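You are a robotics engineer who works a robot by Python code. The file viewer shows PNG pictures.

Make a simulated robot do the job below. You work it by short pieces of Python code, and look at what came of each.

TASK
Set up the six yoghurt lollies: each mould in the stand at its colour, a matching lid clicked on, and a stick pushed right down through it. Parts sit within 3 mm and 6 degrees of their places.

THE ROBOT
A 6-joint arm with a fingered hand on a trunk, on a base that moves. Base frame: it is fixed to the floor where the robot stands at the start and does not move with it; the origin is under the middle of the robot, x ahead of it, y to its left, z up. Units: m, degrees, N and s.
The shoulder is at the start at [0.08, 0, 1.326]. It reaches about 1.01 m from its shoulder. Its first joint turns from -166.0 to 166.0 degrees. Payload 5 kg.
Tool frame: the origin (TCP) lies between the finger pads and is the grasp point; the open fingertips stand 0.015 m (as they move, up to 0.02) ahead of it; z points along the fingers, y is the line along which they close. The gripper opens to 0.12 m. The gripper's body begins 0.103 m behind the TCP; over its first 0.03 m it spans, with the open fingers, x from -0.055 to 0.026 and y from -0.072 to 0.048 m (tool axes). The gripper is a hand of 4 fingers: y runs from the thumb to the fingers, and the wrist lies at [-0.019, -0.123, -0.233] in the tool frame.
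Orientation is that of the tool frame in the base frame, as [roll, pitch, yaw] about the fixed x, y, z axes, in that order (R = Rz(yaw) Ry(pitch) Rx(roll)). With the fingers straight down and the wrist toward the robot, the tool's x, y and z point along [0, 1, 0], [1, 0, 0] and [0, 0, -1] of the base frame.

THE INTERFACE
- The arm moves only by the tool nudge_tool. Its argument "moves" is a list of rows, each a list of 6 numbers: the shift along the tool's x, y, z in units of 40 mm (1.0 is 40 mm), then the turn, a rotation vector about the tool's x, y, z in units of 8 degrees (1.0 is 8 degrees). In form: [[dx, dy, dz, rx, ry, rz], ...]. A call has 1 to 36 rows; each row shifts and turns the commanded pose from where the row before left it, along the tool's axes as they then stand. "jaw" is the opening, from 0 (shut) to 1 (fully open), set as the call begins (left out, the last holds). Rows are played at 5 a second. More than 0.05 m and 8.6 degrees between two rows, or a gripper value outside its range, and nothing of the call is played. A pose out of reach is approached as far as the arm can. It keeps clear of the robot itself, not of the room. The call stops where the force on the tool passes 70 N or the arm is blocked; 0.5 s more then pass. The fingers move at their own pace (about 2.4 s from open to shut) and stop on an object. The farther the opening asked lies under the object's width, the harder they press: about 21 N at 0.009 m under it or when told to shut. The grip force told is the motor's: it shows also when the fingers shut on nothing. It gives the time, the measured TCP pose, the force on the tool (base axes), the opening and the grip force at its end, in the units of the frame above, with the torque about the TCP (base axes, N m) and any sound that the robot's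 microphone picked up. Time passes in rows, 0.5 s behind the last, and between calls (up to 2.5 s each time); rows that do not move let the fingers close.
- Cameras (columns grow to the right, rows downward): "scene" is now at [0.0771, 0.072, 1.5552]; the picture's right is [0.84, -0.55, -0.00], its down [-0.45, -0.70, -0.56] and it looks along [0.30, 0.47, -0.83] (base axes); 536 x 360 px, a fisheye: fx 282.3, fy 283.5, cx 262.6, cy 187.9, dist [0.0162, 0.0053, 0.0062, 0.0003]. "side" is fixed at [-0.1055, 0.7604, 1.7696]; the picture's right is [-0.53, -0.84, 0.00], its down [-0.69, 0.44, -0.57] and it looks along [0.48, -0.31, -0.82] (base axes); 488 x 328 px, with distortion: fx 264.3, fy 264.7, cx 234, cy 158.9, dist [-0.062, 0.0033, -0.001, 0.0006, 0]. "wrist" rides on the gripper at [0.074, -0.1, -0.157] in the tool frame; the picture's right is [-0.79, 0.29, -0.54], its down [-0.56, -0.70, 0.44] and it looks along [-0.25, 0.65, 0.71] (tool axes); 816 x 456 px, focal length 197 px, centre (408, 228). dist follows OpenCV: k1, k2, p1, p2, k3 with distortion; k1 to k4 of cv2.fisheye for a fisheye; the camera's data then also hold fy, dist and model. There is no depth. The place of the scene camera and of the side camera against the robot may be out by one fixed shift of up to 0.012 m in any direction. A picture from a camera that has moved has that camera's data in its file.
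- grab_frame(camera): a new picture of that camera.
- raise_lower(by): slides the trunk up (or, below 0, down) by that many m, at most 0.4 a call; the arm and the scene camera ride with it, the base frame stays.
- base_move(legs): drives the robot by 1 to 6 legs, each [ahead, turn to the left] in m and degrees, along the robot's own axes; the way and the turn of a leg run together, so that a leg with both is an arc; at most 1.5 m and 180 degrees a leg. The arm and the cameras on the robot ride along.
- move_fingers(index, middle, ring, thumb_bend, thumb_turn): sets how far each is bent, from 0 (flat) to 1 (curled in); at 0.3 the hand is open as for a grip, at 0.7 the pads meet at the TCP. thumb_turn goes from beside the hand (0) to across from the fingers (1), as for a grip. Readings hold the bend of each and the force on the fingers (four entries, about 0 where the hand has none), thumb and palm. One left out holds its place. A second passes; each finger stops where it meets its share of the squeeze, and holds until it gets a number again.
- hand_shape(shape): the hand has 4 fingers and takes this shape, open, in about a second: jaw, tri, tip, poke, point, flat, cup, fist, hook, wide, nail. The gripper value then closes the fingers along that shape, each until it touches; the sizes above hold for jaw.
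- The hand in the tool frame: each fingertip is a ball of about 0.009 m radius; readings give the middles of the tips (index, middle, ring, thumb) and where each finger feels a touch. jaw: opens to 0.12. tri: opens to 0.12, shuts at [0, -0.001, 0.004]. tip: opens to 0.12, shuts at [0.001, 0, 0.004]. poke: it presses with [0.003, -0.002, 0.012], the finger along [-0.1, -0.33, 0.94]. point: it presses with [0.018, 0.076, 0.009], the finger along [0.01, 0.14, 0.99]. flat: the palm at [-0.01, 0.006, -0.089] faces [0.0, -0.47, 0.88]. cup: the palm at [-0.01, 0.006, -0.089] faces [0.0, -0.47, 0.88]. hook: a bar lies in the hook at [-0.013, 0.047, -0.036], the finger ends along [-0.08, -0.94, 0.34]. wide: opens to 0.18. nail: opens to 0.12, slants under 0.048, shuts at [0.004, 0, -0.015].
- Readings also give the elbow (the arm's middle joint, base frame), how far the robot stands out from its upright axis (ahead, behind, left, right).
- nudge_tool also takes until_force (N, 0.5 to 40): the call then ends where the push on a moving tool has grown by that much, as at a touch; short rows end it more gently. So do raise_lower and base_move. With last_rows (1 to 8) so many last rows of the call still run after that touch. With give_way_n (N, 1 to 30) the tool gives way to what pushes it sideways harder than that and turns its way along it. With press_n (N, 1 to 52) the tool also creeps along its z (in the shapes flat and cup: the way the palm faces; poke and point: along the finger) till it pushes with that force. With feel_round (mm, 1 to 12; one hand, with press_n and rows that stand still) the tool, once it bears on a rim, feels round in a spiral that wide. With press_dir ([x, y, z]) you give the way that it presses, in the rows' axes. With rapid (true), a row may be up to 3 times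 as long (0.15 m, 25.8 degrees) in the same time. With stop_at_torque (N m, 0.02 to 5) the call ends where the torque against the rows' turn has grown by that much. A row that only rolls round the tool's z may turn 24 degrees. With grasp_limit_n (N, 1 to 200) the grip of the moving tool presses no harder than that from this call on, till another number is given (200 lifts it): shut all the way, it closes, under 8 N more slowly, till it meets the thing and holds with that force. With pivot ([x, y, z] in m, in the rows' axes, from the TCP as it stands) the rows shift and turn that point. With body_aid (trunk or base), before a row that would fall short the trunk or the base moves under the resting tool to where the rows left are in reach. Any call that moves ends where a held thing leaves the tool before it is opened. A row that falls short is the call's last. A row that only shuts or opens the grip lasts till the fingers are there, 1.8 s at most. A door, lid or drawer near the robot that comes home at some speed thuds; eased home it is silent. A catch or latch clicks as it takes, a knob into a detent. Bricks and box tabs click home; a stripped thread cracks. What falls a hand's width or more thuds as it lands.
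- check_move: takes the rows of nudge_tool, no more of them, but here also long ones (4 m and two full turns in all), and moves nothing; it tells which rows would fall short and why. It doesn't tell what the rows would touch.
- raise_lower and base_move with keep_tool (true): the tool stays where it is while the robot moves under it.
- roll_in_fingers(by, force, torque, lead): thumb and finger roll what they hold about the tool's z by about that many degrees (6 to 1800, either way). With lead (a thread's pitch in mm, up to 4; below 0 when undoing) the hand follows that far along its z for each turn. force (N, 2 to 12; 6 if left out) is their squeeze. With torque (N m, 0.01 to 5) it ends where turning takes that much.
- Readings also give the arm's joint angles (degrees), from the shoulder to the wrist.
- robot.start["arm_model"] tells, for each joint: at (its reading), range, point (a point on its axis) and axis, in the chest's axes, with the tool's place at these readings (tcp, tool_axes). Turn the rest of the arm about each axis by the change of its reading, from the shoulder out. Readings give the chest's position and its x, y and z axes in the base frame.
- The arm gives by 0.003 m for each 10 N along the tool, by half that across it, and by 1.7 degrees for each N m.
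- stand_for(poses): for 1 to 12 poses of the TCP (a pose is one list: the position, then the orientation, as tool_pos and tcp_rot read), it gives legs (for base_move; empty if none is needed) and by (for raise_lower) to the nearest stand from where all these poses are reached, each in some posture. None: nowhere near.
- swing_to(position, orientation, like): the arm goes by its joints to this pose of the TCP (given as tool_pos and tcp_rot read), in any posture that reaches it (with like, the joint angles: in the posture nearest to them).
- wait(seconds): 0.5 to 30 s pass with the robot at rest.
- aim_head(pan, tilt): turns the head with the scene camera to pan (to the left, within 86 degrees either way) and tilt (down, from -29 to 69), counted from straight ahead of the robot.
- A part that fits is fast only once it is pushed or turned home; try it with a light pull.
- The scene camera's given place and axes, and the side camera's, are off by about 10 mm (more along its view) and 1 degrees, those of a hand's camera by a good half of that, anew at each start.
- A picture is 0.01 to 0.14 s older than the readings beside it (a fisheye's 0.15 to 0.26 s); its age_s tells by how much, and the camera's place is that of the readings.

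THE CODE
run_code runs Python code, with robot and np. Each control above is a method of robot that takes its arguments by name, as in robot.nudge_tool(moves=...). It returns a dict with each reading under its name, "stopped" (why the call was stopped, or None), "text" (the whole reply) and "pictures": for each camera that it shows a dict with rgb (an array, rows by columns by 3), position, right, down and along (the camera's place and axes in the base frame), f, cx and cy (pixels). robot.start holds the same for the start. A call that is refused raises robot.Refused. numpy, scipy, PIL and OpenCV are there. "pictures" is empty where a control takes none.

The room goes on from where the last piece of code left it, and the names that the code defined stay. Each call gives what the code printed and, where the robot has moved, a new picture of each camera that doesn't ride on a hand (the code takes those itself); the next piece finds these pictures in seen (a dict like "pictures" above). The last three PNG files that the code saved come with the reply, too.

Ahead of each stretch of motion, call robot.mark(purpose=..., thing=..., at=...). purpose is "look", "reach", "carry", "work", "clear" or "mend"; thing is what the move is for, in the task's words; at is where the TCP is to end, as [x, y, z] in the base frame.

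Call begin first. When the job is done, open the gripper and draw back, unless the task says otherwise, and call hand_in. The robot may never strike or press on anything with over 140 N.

Request:
begin()

```text
The code runs in /workdir/runs/start0.
t: 0.0
tool_pos: [0.7071, -0.108, 1.1203]
tcp_rot: [180.0, 0.0, 90.0]
ft_force: [0.3, 0.0, -0.1]
ft_torque: [0.02, -0.04, 0.03]
grip_width: 0.1195
grip_force: 0.0
shape: jaw
bend: [0.3, 0.3, 0.3, 0.3, 0.97]
finger forces: [0.1, 0.0, 0.0, 0.1, 0.0, 0.0]
fingertips: [[0.007, 0.0678, 0.0042], [-0.0144, 0.069, 0.0049], [-0.0362, 0.069, 0.0002], [-0.0001, -0.0696, 0.0027]]
joint angles: [14.2, 46.6, 0.0, 104.8, 9.3, -114.9, -7.4]
elbow: [0.393, -0.0766, 1.0756]
trunk travel left (down, up): [-0.605, 0.235]
robot x, y, heading: [-0.0038, 0.0003, -0.2]
stands out: [0.798, 0.296, 0.338, 0.338]
chest position: [0.0, -0.001, 1.3252]
chest axes: [[1.0, 0.0, -0.0001], [0.0, 1.0, 0.0], [0.0001, 0.0, 1.0]]
head pan, tilt: [56.9, 56.1]
at 0 s; pictures: scene, side
```

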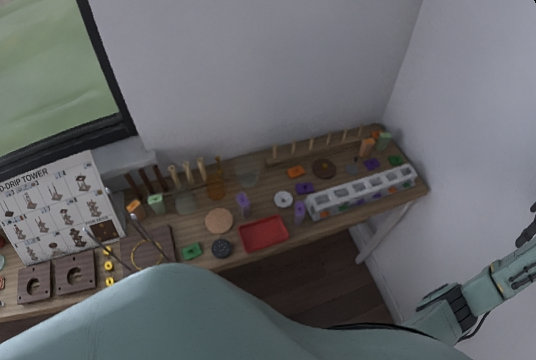

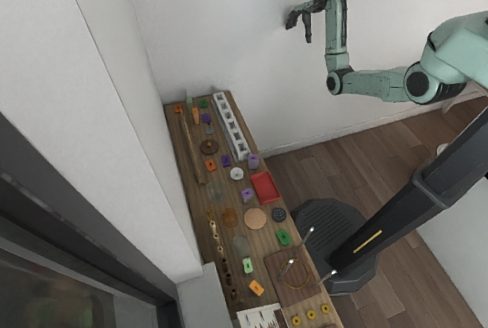

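```python
from PIL import Image
import cv2, json
s=robot.start
print(s.keys())
for k,v in s.items():
    if k not in('pictures','text'): print(k, v)
for k,p in s['pictures'].items():
    print(k,{a:b for a,b in p.items() if a!='rgb'})
def up(p,name,box=None,sc=3):
    im=p['rgb'] if isinstance(p,dict) else p
    if box is not None:
        x0,y0,x1,y1=box; im=im[y0:y1,x0:x1]
    im=cv2.resize(np.ascontiguousarray(im),None,fx=sc,fy=sc,interpolation=cv2.INTER_CUBIC)
    Image.fromarray(im).save(name)
up(s['pictures']['scene'],'a.png',(100,100,440,300),4)
up(s['pictures']['side'],'b.png',(140,70,340,328),5)
```

```text
dict_keys(['stopped', 'text', 't', 'tool_pos', 'tcp_rot', 'ft_force', 'ft_torque', 'grip_width', 'grip_force', 'shape', 'bend', 'finger forces', 'fingertips', 'joint angles', 'elbow', 'trunk travel left (down, up)', 'robot x, y, heading', 'stands out', 'chest position', 'chest axes', 'head pan, tilt', 'pictures', 'arm_model'])
stopped None
t 0.0
tool_pos [0.7071, -0.108, 1.1203]
tcp_rot [180.0, 0.0, 90.0]
ft_force [0.3, 0.0, -0.1]
ft_torque [0.02, -0.04, 0.03]
grip_width 0.1195
grip_force 0.0
shape jaw
bend [0.3, 0.3, 0.3, 0.3, 0.97]
finger forces [0.1, 0.0, 0.0, 0.1, 0.0, 0.0]
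fingertips [[0.007, 0.0678, 0.0042], [-0.0144, 0.069, 0.0049], [-0.0362, 0.069, 0.0002], [-0.0001, -0.0696, 0.0027]]
joint angles [14.2, 46.6, 0.0, 104.8, 9.3, -114.9, -7.4]
elbow [0.393, -0.0766, 1.0756]
trunk travel left (down, up) [-0.605, 0.235]
robot x, y, heading [-0.0038, 0.0003, -0.2]
stands out [0.798, 0.296, 0.338, 0.338]
chest position [0.0, -0.001, 1.3252]
chest axes [[1.0, 0.0, -0.0001], [0.0, 1.0, 0.0], [0.0001, 0.0, 1.0]]
head pan, tilt [56.9, 56.1]
arm_model {'at': [14.16, 46.59, 0.0, 104.77, 9.33, -114.91, -7.43], 'range': [[-164.0, 164.0], [-66.0, 124.0], [0.0, 0.0], [2.0, 147.0], [-164.0, 164.0], [-115.0, 115.0], [-172.0, 172.0]], 'point': [[0.0799, 0.0001, 0.1051], [0.0799, 0.0001, 0.0001], [0.1659, -0.0216, -0.0838], [0.3925, -0.0788, -0.2515], [0.4759, -0.0999, -0.1746], [0.5833, -0.1269, 0.0282], [0.6255, -0.127, -0.0277]], 'axis': [[0.0001, 0.0, -1.0], [-0.2446, -0.9696, 0.0], [0.0, 0.0, 0.0], [-0.2446, -0.9696, 0.0], [0.4647, -0.1172, 0.8777], [-0.1034, -0.9916, -0.0777], [0.6019, -0.0002, -0.7986]], 'slides': [False, False, False, False, False, False, False], 'tcp': [0.7063, -0.1076, -0.2048], 'tool_axes': [[0.0001, 1.0, -0.0002], [1.0, -0.0001, 0.0001], [0.0001, -0.0002, -1.0]]}
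scene {'position': array([0.0771, 0.072 , 1.5552]), 'right': array([ 8.377e-01, -5.461e-01, -1.000e-04]), 'down': array([-0.4535, -0.6956, -0.5572]), 'along': array([ 0.3042,  0.4669, -0.8303]), 'f': 282.3, 'cx': 262.6, 'cy': 187.9, 'fy': 283.5, 'dist': array([0.0162, 0.0053, 0.0062, 0.0003]), 'model': 'fisheye', 'age_s': 0.231}
wrist {'position': array([ 0.6054, -0.0334,  1.2781]), 'right': array([ 0.2874, -0.7892,  0.5428]), 'down': array([-0.6996, -0.56  , -0.4438]), 'along': array([ 0.6541, -0.2522, -0.7131]), 'f': 197.3, 'cx': 408.0, 'cy': 228.0, 'age_s': 0.095}
side {'position': array([-0.1055,  0.7604,  1.7696]), 'right': array([-0.5349, -0.8449,  0.    ]), 'down': array([-0.6938,  0.4392, -0.5707]), 'along': array([ 0.4822, -0.3053, -0.8212]), 'f': 264.3, 'cx': 234.0, 'cy': 158.9, 'fy': 264.7, 'dist': array([-0.062 ,  0.0033, -0.001 ,  0.0006,  0.    ]), 'model': 'radial', 'age_s': 0.079}
at 0 s; pictures: a.png, b.png
```

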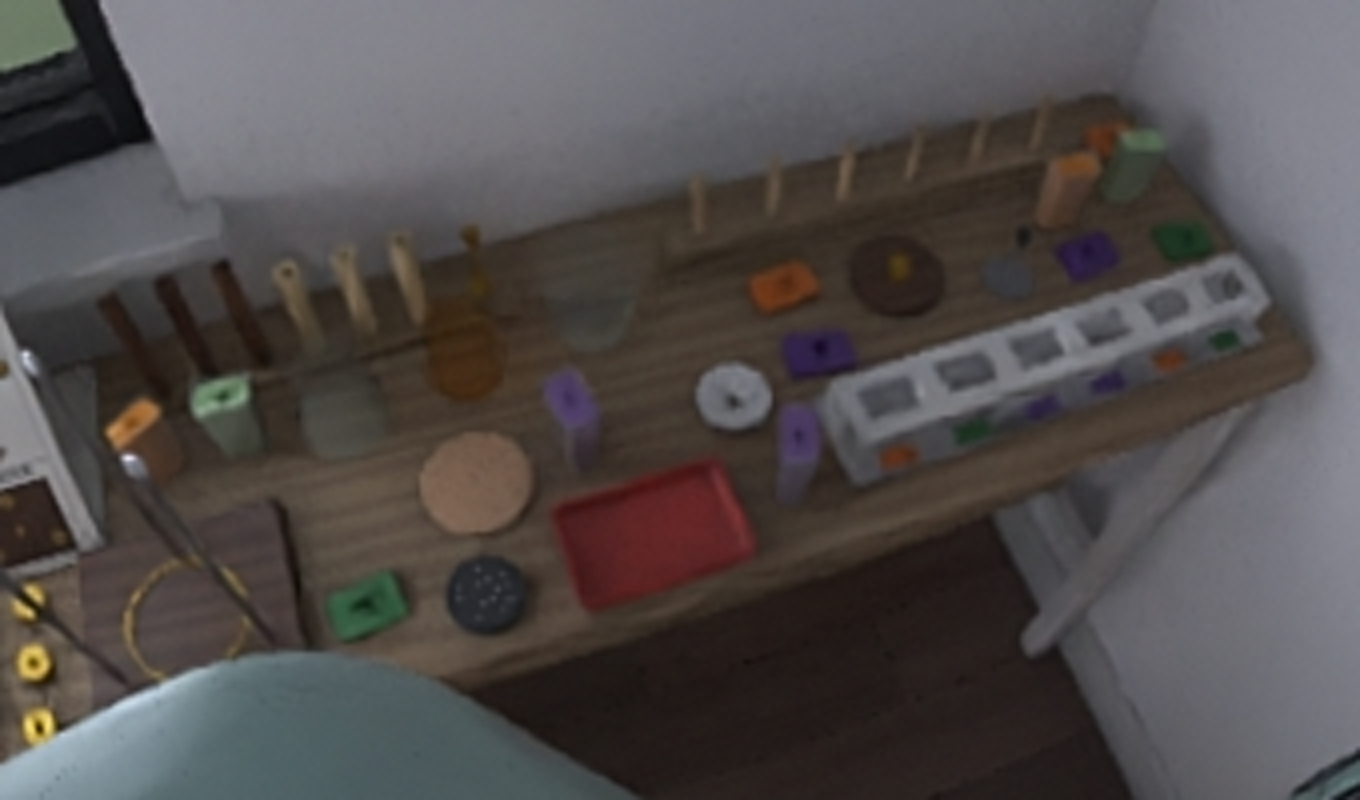

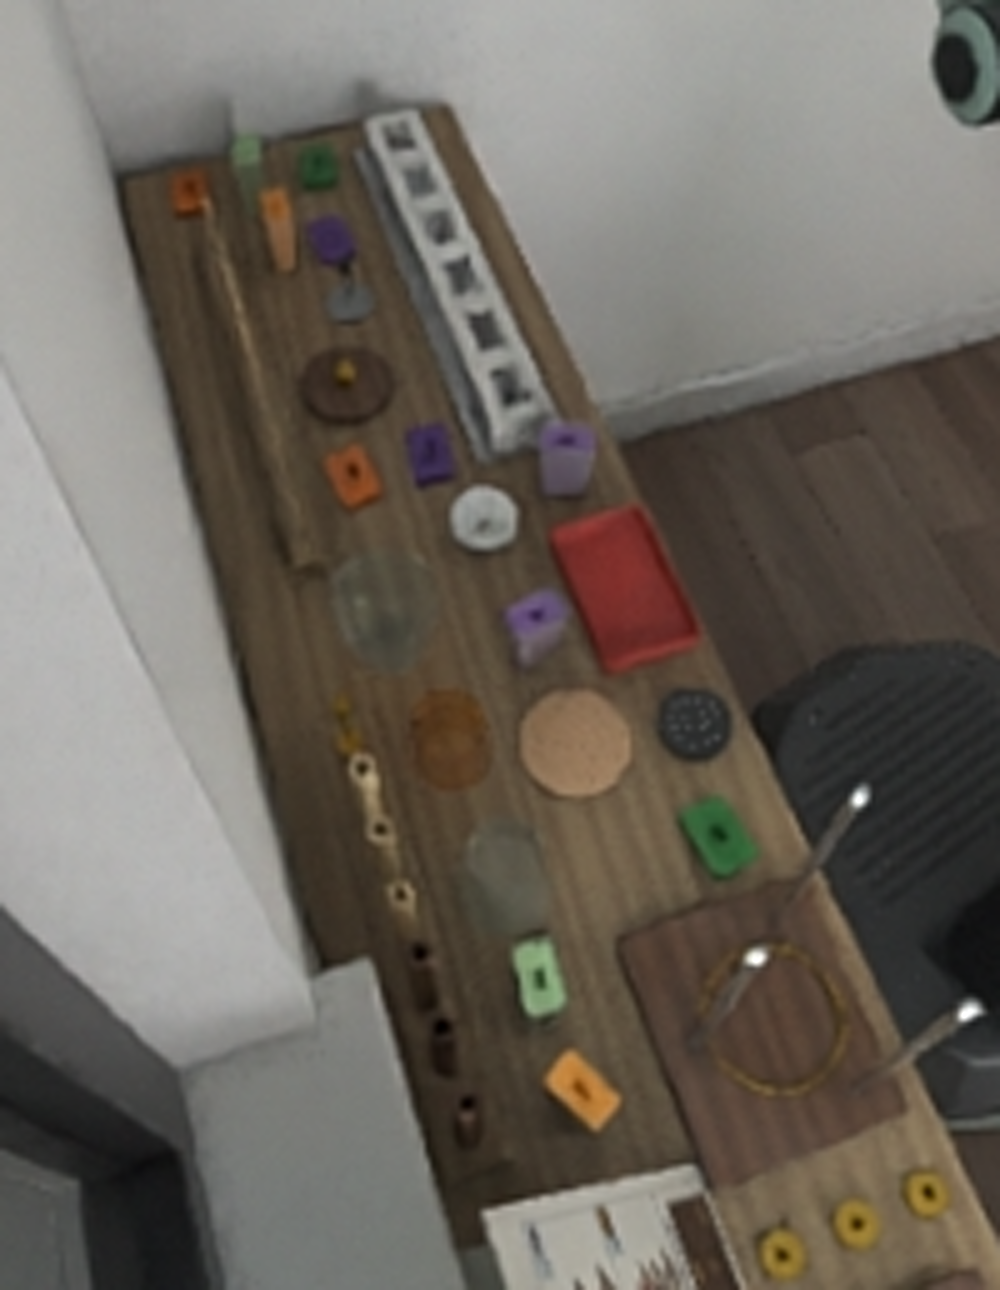

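```python
from scipy.spatial.transform import Rotation as Rot
from scipy.optimize import least_squares
np.set_printoptions(precision=4,suppress=True,linewidth=160)
def camR(p): return np.array([p['right'],p['down'],p['along']],float)
def proj(p,X):
    X=np.atleast_2d(np.array(X,float)); c=(X-np.array(p['position']))@camR(p).T
    x=c[:,0]/c[:,2]; y=c[:,1]/c[:,2]; fy=p.get('fy',p['f']); m=p.get('model')
    if m=='fisheye':
        r=np.hypot(c[:,0],c[:,1]); th=np.arctan2(r,c[:,2]); k=p['dist']
        td=th*(1+k[0]*th**2+k[1]*th**4+k[2]*th**6+k[3]*th**8)
        x=c[:,0]/np.maximum(r,1e-9)*td; y=c[:,1]/np.maximum(r,1e-9)*td
    elif m=='radial':
        k1,k2,p1,p2,k3=p['dist']; r2=x*x+y*y; d=1+k1*r2+k2*r2**2+k3*r2**3
        x,y=x*d+2*p1*x*y+p2*(r2+2*x*x), y*d+p1*(r2+2*y*y)+2*p2*x*y
    return np.stack([p['f']*x+p['cx'],fy*y+p['cy']],1)
def ray(p,uv):
    fy=p.get('fy',p['f']); m=p.get('model')
    x=(uv[0]-p['cx'])/p['f']; y=(uv[1]-p['cy'])/fy
    if m=='fisheye':
        td=np.hypot(x,y); th=td; k=p['dist']
        for _ in range(20): th=td/(1+k[0]*th**2+k[1]*th**4+k[2]*th**6+k[3]*th**8)
        d=np.array([x/td*np.sin(th),y/td*np.sin(th),np.cos(th)])
    elif m=='radial':
        K=np.eye(3); q=cv2.undistortPoints(np.array([[[x,y]]],float),K,np.array(p['dist']))[0,0]; d=np.array([q[0],q[1],1])
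    else: d=np.array([x,y,1.])
    d=camR(p).T@d; return np.array(p['position'],float),d/np.linalg.norm(d)
def onz(p,uv,z):
    o,d=ray(p,uv); return o+d*(z-o[2])/d[2]
def tri(*obs):
    A=np.zeros((3,3));b=np.zeros(3);rs=[]
    for p,uv in obs:
        o,d=ray(p,uv); M=np.eye(3)-np.outer(d,d); A+=M;b+=M@o; rs.append((o,M))
    X=np.linalg.solve(A,b); return X,[float(np.linalg.norm(M@(X-o))) for o,M in rs]
S0=s['pictures']['scene']; D0=s['pictures']['side']
fa=lambda u,v:(100+(u+.5)/4-.5,100+(v+.5)/4-.5)
fb=lambda u,v:(140+(u+.5)/5-.5,70+(v+.5)/5-.5)
pairs={'lidO1':((785,284),(352,472)),'lidP1':((820,349),(430,448)),'lidG1':((366,603),(718,835)),'lidP2':((1088,253),(332,238)),'lidG2':((1184,239),(318,163)),'lidO2':((1104,137),(190,189)),
'mO1':((135,422),(582,1090)),'mG1':((222,395),(540,979)),'mP1':((571,397),(536,614)),'mP2':((799,434),(567,440)),'mO2':((1074,165),(277,204)),'mG2':((1142,141),(246,151)),
'h1':((888,397),(512,385)),'h2':((965,371),(485,328)),'h3':((1036,347),(461,274)),'h4':((1102,324),(440,226)),'h5':((1166,304),(419,179)),'h6':((1226,285),(399,136)),
'cork':((476,482),(575,742)),'tabFR':((1312,368),(448,103)),'tabBR':((1108,92),(122,174)),'rod1':((28,360),(755,957)),'rod2':((131,464),(860,797))}
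for k,(a,b) in pairs.items():
    X,e=tri((S0,fa(*a)),(D0,fb(*b))); print(k,X,np.round(e,4))
w=robot.grab_frame(camera='wrist'); print(w.keys())
up(w['pictures']['wrist'],'w.png',sc=2)
```

```text
lidO1 [0.4977 0.5016 0.7897] [0.0052 0.0052]
lidP1 [0.4804 0.4305 0.7929] [0.0055 0.0055]
lidG1 [0.0649 0.4312 0.7951] [0.0034 0.0034]
lidP2 [0.7605 0.3785 0.7869] [0.0042 0.0042]
lidG2 [0.8652 0.338  0.7847] [0.0053 0.0053]
lidO2 [0.8906 0.4735 0.7932] [0.0082 0.0082]
mO1 [-0.0305  0.628   0.8577] [0.0027 0.0027]
mG1 [0.0406 0.6122 0.8571] [0.0029 0.0029]
mP1 [0.2657 0.4643 0.8598] [0.0036 0.0036]
mP2 [0.388  0.3502 0.8571] [0.0045 0.0045]
mO2 [0.7651 0.4293 0.857 ] [0.0051 0.0051]
mG2 [0.8562 0.4187 0.8501] [0.0043 0.0043]
h1 [0.4755 0.3474 0.8338] [0.0049 0.0049]
h2 [0.5439 0.332  0.8327] [0.0053 0.0053]
h3 [0.6105 0.316  0.8332] [0.0061 0.0061]
h4 [0.6756 0.3002 0.8333] [0.0052 0.0052]
h5 [0.7451 0.2827 0.8305] [0.0051 0.0051]
h6 [0.8163 0.265  0.8261] [0.0039 0.0039]
cork [0.1841 0.4781 0.7898] [0.0044 0.0044]
tabFR [0.8807 0.1643 0.7717] [0.0083 0.0083]
tabBR [0.9581 0.5228 0.7848] [0.009 0.009]
rod1 [-0.0447  0.5446  1.0615] [0.0038 0.0038]
rod2 [-0.0084  0.4414  1.0624] [0.0031 0.0031]
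dict_keys(['stopped', 'text', 'taken', 'pictures'])
at 0 s; pictures: w.png
```

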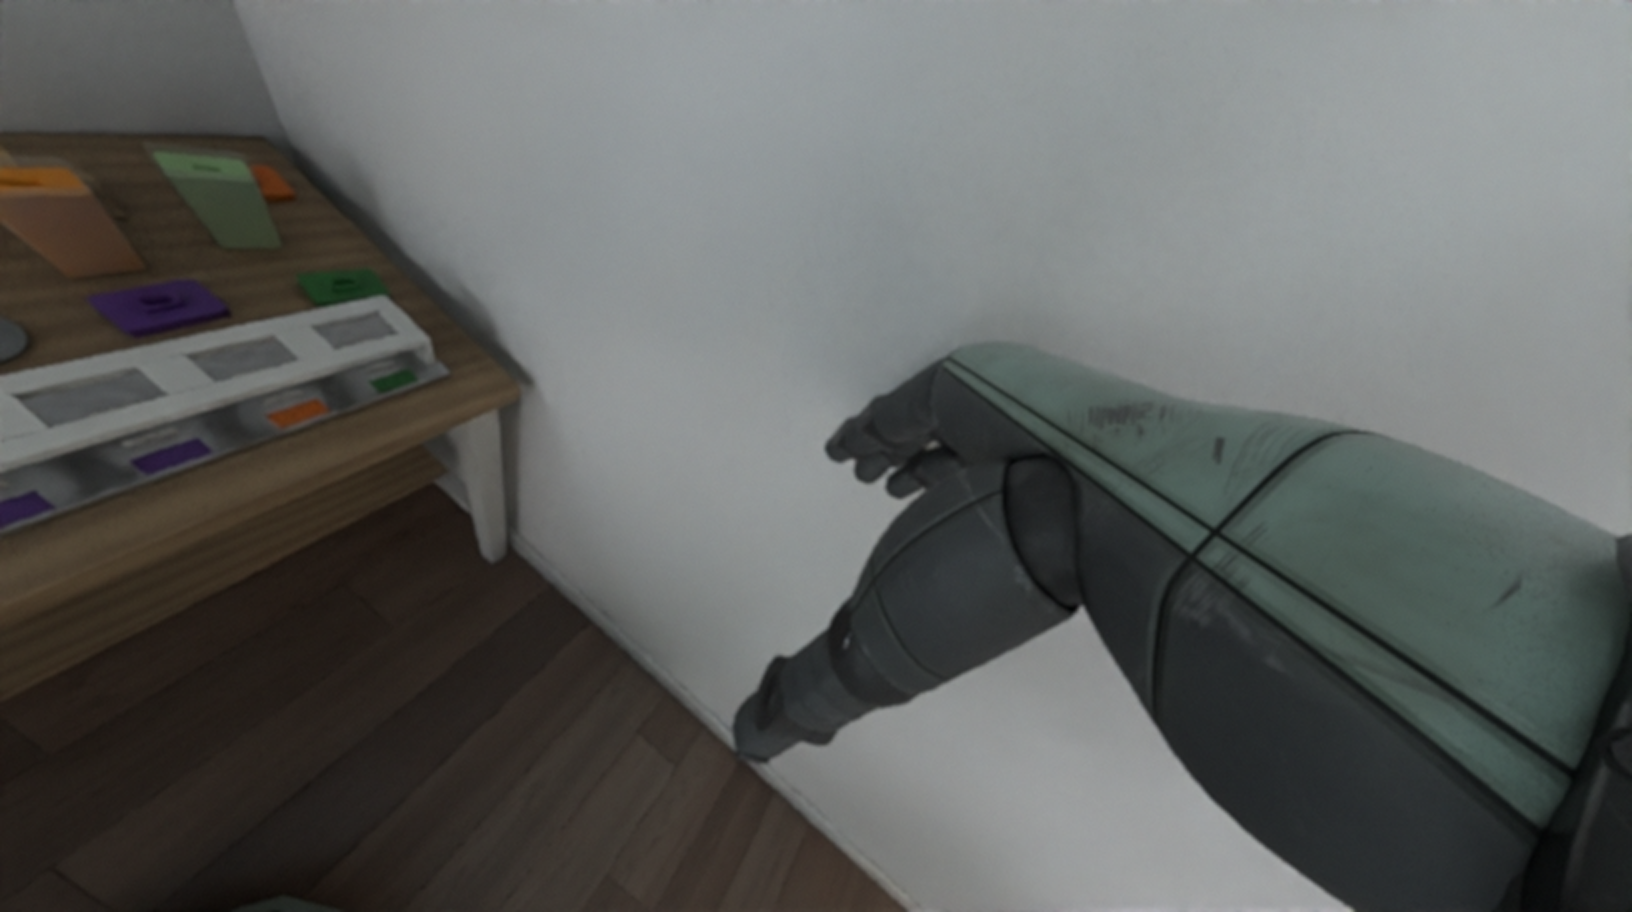

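```python
def grab(cam,n=6):
    ps=[robot.grab_frame(camera=cam)['pictures'][cam] for _ in range(n)]
    p=dict(ps[-1]); st=np.stack([q['rgb'].astype(np.float32) for q in ps]); p['f32']=st.mean(0); p['rgb']=np.clip(p['f32']+.5,0,255).astype(np.uint8); p['sd']=float(st.std(0).mean()); return p
S1=grab('scene',8); D1=grab('side',8); W1=grab('wrist',8)
print(S1['sd'],D1['sd'],W1['sd'],S1['position'],D1['position'],W1['position'])
def show(p,name,box=None,sc=3,gam=0.75,grid=20,marks=None,lines=None):
    im=p['f32'] if 'f32' in p else p['rgb'].astype(np.float32)
    H,Wd=im.shape[:2]
    x0,y0,x1,y1=box if box is not None else (0,0,Wd,H)
    x0,y0,x1,y1=int(max(0,x0)),int(max(0,y0)),int(min(Wd,x1)),int(min(H,y1))
    im=im[y0:y1,x0:x1]
    im=cv2.resize(np.ascontiguousarray(im),None,fx=sc,fy=sc,interpolation=cv2.INTER_CUBIC)
    im=np.clip(255*(np.clip(im,0,255)/255)**gam,0,255).astype(np.uint8).copy()
    T=lambda u,v:(int(round(((u-x0+.5)*sc-.5)*16)),int(round(((v-y0+.5)*sc-.5)*16)))
    if grid:
        for u in range((x0//grid+1)*grid,x1,grid):
            a=T(u,y0)[0]//16; cv2.line(im,(a,0),(a,8),(255,255,0),1); cv2.putText(im,str(u),(a-12,20),0,0.4,(255,255,0),1)
        for v in range((y0//grid+1)*grid,y1,grid):
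            a=T(x0,v)[1]//16; cv2.line(im,(0,a),(8,a),(255,255,0),1); cv2.putText(im,str(v),(10,a+4),0,0.4,(255,255,0),1)
    if marks is not None:
        for u,v in marks: cv2.circle(im,T(u,v),32,(255,0,0),-1,cv2.LINE_AA,4)
    if lines is not None:
        for L in lines:
            for a,b in zip(L[:-1],L[1:]): cv2.line(im,T(*a),T(*b),(255,0,0),1,cv2.LINE_AA,4)
    if name: Image.fromarray(im).save(name)
    return im
show(S1,'a.png',sc=3); show(D1,'b.png',sc=3); show(W1,'w.png',(0,40,300,300),sc=5)
```

```text
0.7941375374794006 0.8145212531089783 4.643418312072754 [0.0771 0.072  1.5552] [-0.1055  0.7604  1.7696] [ 0.6054 -0.0334  1.2781]
at 0 s; pictures: a.png, b.png, w.png
```

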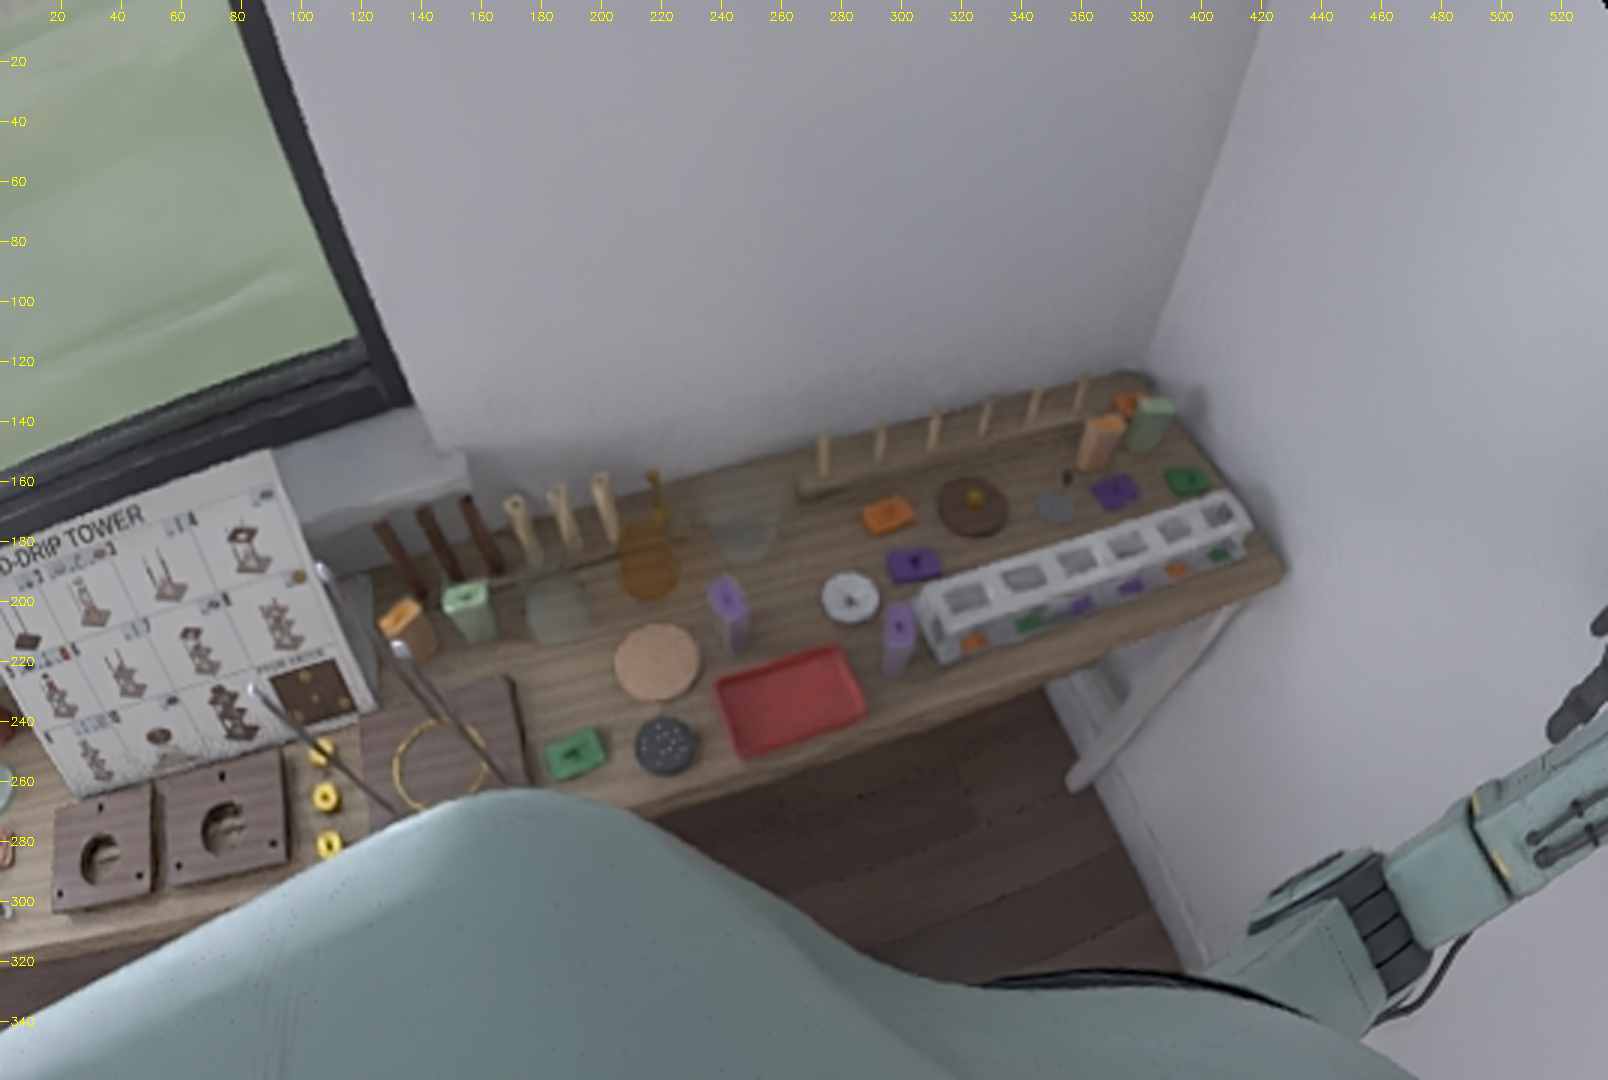

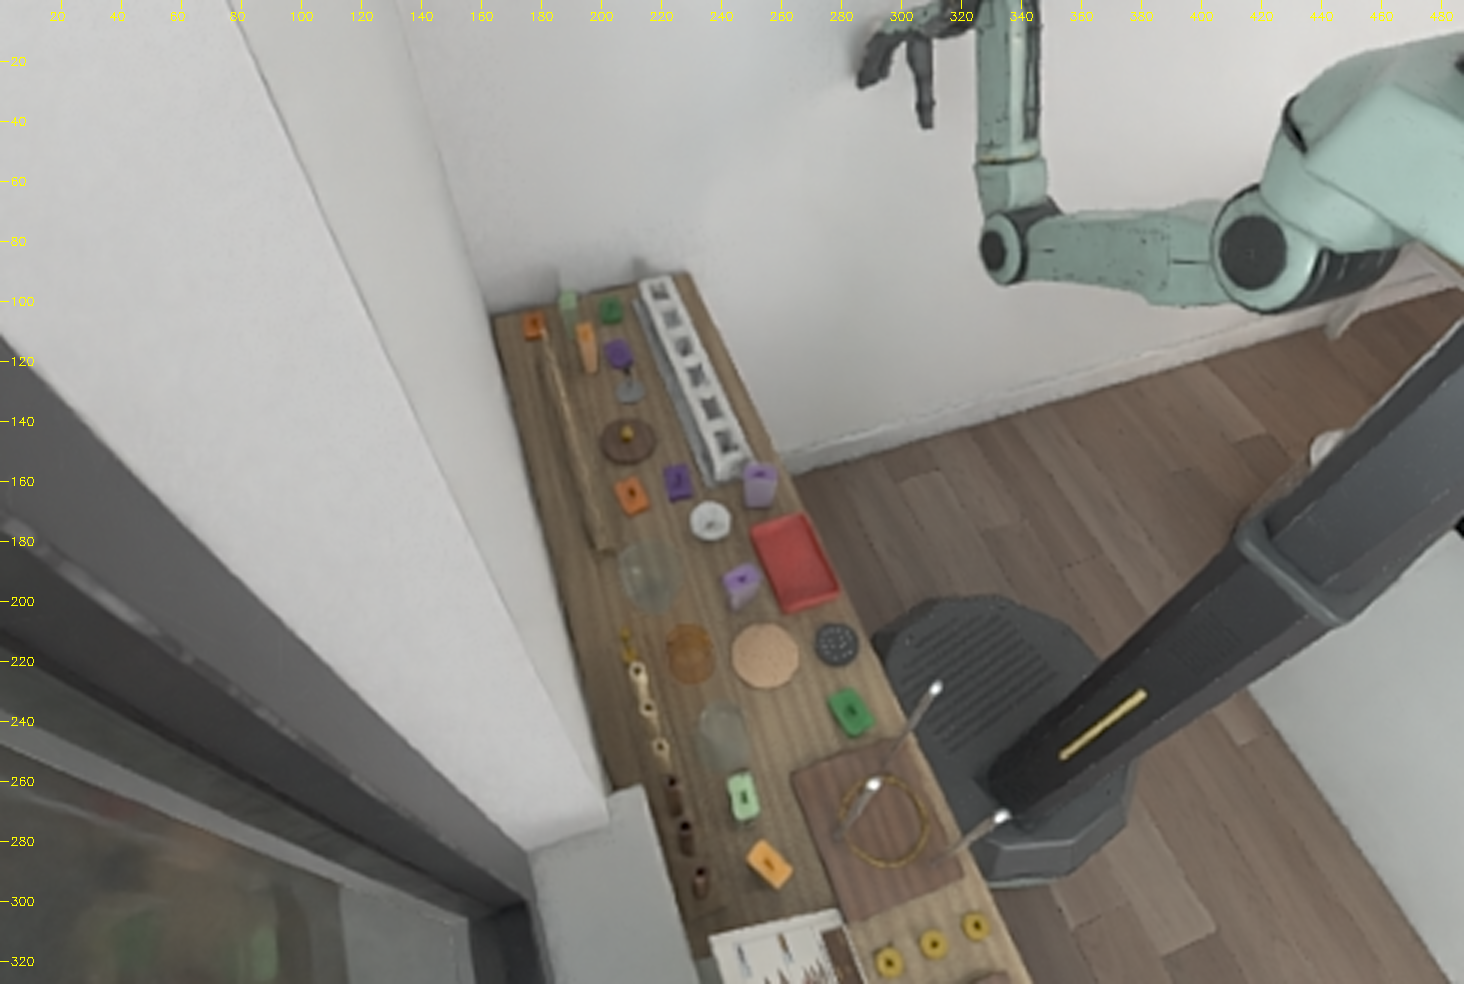

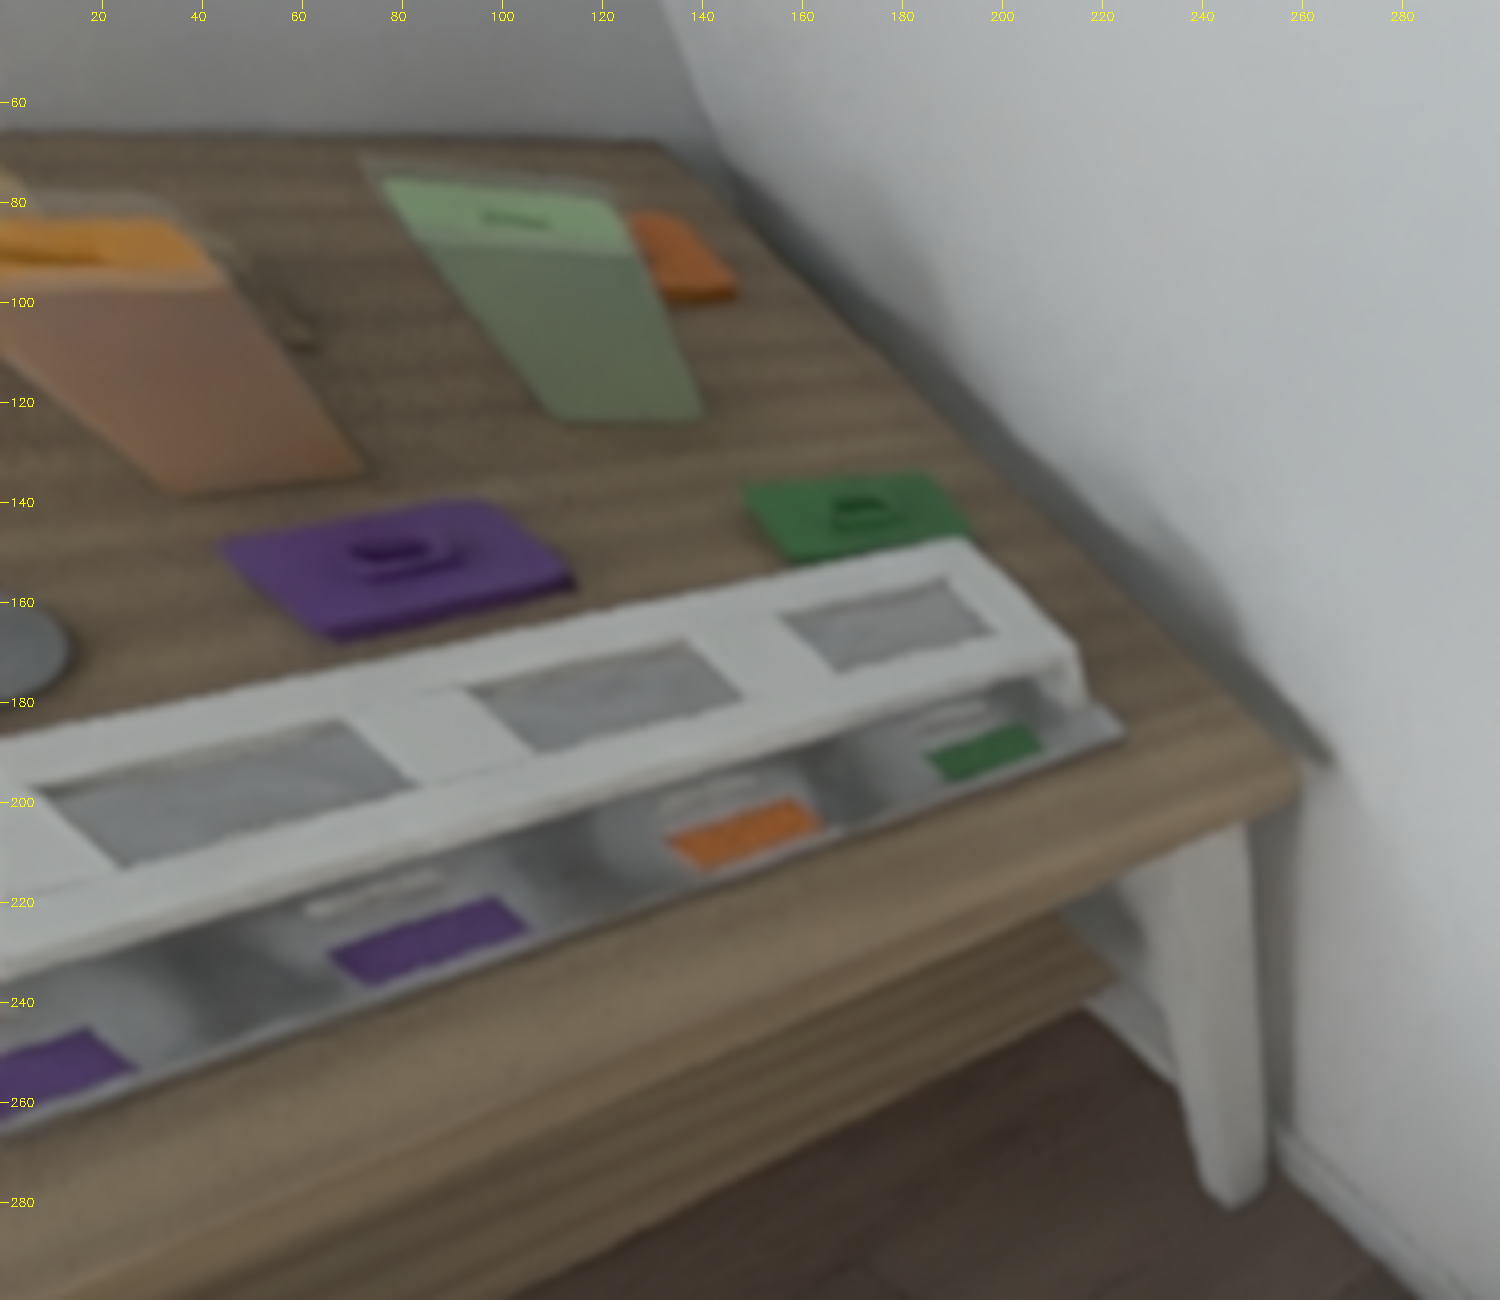

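```python
f3=lambda u,v:((u+.5)/3-.5,(v+.5)/3-.5)
fw=lambda u,v:((u+.5)/5-.5,40+(v+.5)/5-.5)
TH=np.radians(-13.5)
def uv(X):
    X=np.array(X,float); c,s_=np.cos(TH),np.sin(TH); return np.array([c*X[0]+s_*X[1],-s_*X[0]+c*X[1],*X[2:]])
def xy(U):
    U=np.array(U,float); c,s_=np.cos(TH),np.sin(TH); return np.array([c*U[0]-s_*U[1],s_*U[0]+c*U[1],*U[2:]])
print('baseboard side',[uv(onz(D1,f3(*q),0)) for q in [(800,475),(1000,415),(1300,333),(1450,292)]])
print('baseboard scene',[uv(onz(S1,f3(*q),0)) for q in [(1045,685),(1110,820),(1185,970)]])
print('baseboard wrist',[uv(onz(W1,q,0)) for q in [(256,273),(282,298),(360,372),(440,450)]])
for z in (0,0.4,0.75): print('grey',z,[uv(onz(D1,f3(*q),z)) for q in [(1245,690),(1460,960),(1455,535),(1330,440)]])
for nm,o in {'tabFR':((S1,f3(1285,568)),(D1,f3(688,272)),(W1,fw(1298,765))),'tabBR':((S1,f3(1132,371)),(D1,f3(494,314)),(W1,fw(660,143))),
 'h6':((S1,f3(1219,514)),(D1,f3(659,291)),(W1,fw(888,624))),'h5':((S1,f3(1174,529)),(D1,f3(671,317)),(W1,fw(610,695))),'h4':((S1,f3(1127,544)),(D1,f3(684,345)),(W1,fw(228,790))),
 'lidP2':((S1,f3(1116,489)),(D1,f3(619,352)),(W1,fw(388,547))),'lidG2':((S1,f3(1188,479)),(D1,f3(611,307)),(W1,fw(858,504))),'mG2':((S1,f3(1157,406)),(D1,f3(568,300)),(W1,fw(516,219))),
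 'sill':((S1,f3(466,455)),(D1,f3(641,786))),'sillwall':((S1,f3(440,450)),(D1,f3(608,824))),'rod3':((S1,f3(252,689)),(D1,f3(1001,817))),'card':((S1,f3(272,449)),(D1,f3(711,935))),'card2':((S1,f3(378,706)),(D1,f3(838,910))),
 'tubeD1':((S1,f3(382,524)),(D1,f3(701,873))),'tubeD3':((S1,f3(466,499)),(D1,f3(672,781))),'tubeL1':((S1,f3(515,505)),(D1,f3(660,746))),'tubeL3':((S1,f3(601,480)),(D1,f3(637,671))),
 'stick1':((S1,f3(824,436)),(D1,f3(590,480))),'stick6':((S1,f3(1085,378)),(D1,f3(543,330))),'knob':((S1,f3(974,499)),(D1,f3(627,433))),'pin':((S1,f3(1067,478)),(D1,f3(627,372))),'glass':((S1,f3(742,520)),(D1,f3(648,570)))}.items():
    X,e=tri(*o); print(nm,uv(X),np.round(e,4))
for k,(a,b) in pairs.items():
    X,e=tri((S0,fa(*a)),(D0,fb(*b))); print(k,uv(X))
print('front edge',[uv(onz(S1,f3(*q),.78)) for q in [(1285,568),(1000,680),(700,790),(50,935)]])
```

```text
baseboard side [array([0.8069, 0.0645, 0.    ]), array([ 0.8147, -0.569 ,  0.    ]), array([ 0.797 , -1.7013,  0.    ]), array([ 0.785 , -2.4053,  0.    ])]
baseboard scene [array([0.8109, 0.6082, 0.    ]), array([0.8004, 0.2937, 0.    ]), array([ 0.8032, -0.0392,  0.    ])]
baseboard wrist [array([0.8167, 0.4049, 0.    ]), array([0.8105, 0.2176, 0.    ]), array([ 0.7944, -0.3709,  0.    ]), array([ 0.769 , -1.0308,  0.    ])]
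grey 0 [array([-0.1066, -0.6951,  0.    ]), array([-0.7454, -0.7526,  0.    ]), array([ 0.036 , -1.5683,  0.    ]), array([ 0.4165, -1.4621, -0.    ])]
grey 0.4 [array([-0.1458, -0.3764,  0.4   ]), array([-0.6402, -0.4209,  0.4   ]), array([-0.0355, -1.0522,  0.4   ]), array([ 0.259 , -0.9701,  0.4   ])]
grey 0.75 [array([-0.1801, -0.0975,  0.75  ]), array([-0.5482, -0.1307,  0.75  ]), array([-0.098 , -0.6007,  0.75  ]), array([ 0.1213, -0.5395,  0.75  ])]
tabFR [0.8057 0.3706 0.7879] [0.0058 0.0044 0.0026]
tabBR [0.8038 0.7292 0.7945] [0.0145 0.0058 0.0089]
h6 [0.7173 0.449  0.8411] [0.0093 0.0053 0.0053]
h5 [0.6479 0.4491 0.8419] [0.0091 0.0061 0.0045]
h4 [0.5788 0.4491 0.8436] [0.0084 0.0058 0.004 ]
lidP2 [0.6405 0.5461 0.8035] [0.0104 0.0028 0.008 ]
lidG2 [0.7496 0.5307 0.8019] [0.0116 0.0034 0.0085]
mG2 [0.7227 0.605  0.8652] [0.0102 0.0034 0.0074]
sill [-0.0701  0.7118  0.9391] [0.0031 0.0031]
sillwall [-0.0966  0.7516  0.9219] [0.0027 0.0027]
rod3 [-0.2319  0.4286  1.0641] [0.003 0.003]
card [-0.2323  0.6905  1.0472] [0.0016 0.0016]
card2 [-0.2363  0.5433  0.799 ] [0. 0.]
tubeD1 [-0.1689  0.6774  0.9177] [0.0021 0.0021]
tubeD3 [-0.0758  0.6771  0.9173] [0.0029 0.0029]
tubeL1 [-0.0299  0.6765  0.8886] [0.0041 0.0041]
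tubeL3 [0.0628 0.6767 0.8879] [0.0031 0.0031]
stick1 [0.3144 0.6581 0.899 ] [0.02 0.02]
stick6 [0.6525 0.6613 0.8719] [0.0074 0.0074]
knob [0.4647 0.581  0.8038] [0.0064 0.0064]
pin [0.5659 0.5525 0.8315] [0.0026 0.0026]
glass [0.2027 0.6191 0.8383] [0.0118 0.0118]
lidO1 [0.3668 0.6039 0.7897]
lidP1 [0.3666 0.5307 0.7929]
lidG1 [-0.0375  0.4344  0.7951]
lidP2 [0.6511 0.5456 0.7869]
lidG2 [0.7624 0.5306 0.7847]
lidO2 [0.7554 0.6683 0.7932]
mO1 [-0.1762  0.6035  0.8577]
mG1 [-0.1034  0.6048  0.8571]
mP1 [0.1499 0.5135 0.8598]
mP2 [0.2955 0.4311 0.8571]
mO2 [0.6437 0.5961 0.857 ]
mG2 [0.7348 0.607  0.8501]
h1 [0.3813 0.4488 0.8338]
h2 [0.4514 0.4498 0.8327]
h3 [0.5199 0.4498 0.8332]
h4 [0.5868 0.4496 0.8333]
h5 [0.6585 0.4488 0.8305]
h6 [0.7319 0.4482 0.8261]
cork [0.0674 0.5079 0.7898]
tabFR [0.818  0.3653 0.7717]
tabBR [0.8096 0.732  0.7848]
rod1 [-0.1706  0.5191  1.0615]
rod2 [-0.1112  0.4273  1.0624]
front edge [array([0.8082, 0.368 , 0.78  ]), array([0.3904, 0.3701, 0.78  ]), array([0.0658, 0.3631, 0.78  ]), array([-0.7121,  0.3876,  0.78  ])]
at 0 s; pictures: none, as the robot has not moved
```

```python
def ortho(p,ubox,z,res=0.0005):
    u0,u1,v0,v1=ubox
    us=np.arange(u0,u1,res); vs=np.arange(v1,v0,-res)
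    U,V=np.meshgrid(us,vs); c,s_=np.cos(TH),np.sin(TH)
    X=np.stack([c*U-s_*V,s_*U+c*V,np.full_like(U,z)],-1).reshape(-1,3)
    q=proj(p,X).reshape(*U.shape,2).astype(np.float32)
    im=p['f32'] if 'f32' in p else p['rgb'].astype(np.float32)
    return cv2.remap(im,q[...,0],q[...,1],cv2.INTER_CUBIC)
def oshow(p,ubox,z,name=None,res=0.0005,gam=0.75,grid=0.05,lines=None,gain=1):
    im=ortho(p,ubox,z,res)*gain; im=np.clip(255*(np.clip(im,0,255)/255)**gam,0,255).astype(np.uint8).copy()
    u0,u1,v0,v1=ubox
    for u in np.arange(np.ceil(u0/grid)*grid,u1,grid):
        a=int(round((u-u0)/res)); cv2.line(im,(a,0),(a,8),(255,255,0),1); cv2.putText(im,'%.3f'%u,(a-18,20),0,0.4,(255,255,0),1)
    for v in np.arange(np.ceil(v0/grid)*grid,v1,grid):
        a=int(round((v1-v)/res)); cv2.line(im,(0,a),(8,a),(255,255,0),1); cv2.putText(im,'%.3f'%v,(10,a+4),0,0.4,(255,255,0),1)
    if lines is not None:
        for L in lines:
            P=[(int(round((q[0]-u0)/res*16)),int(round((v1-q[1])/res*16))) for q in L]
            for a,b in zip(P[:-1],P[1:]): cv2.line(im,a,b,(255,0,0),1,cv2.LINE_AA,4)
    if name: Image.fromarray(im).save(name)
    return im
B=(-0.3,0.85,0.33,0.78)
Image.fromarray(np.vstack([oshow(D1,B,0.858,res=0.0007),oshow(S1,B,0.858,res=0.0007)])).save('a.png')
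Image.fromarray(np.vstack([oshow(D1,B,0.792,res=0.0007),oshow(S1,B,0.792,res=0.0007)])).save('b.png')
```

```text
at 0 s; pictures: a.png, b.png
```

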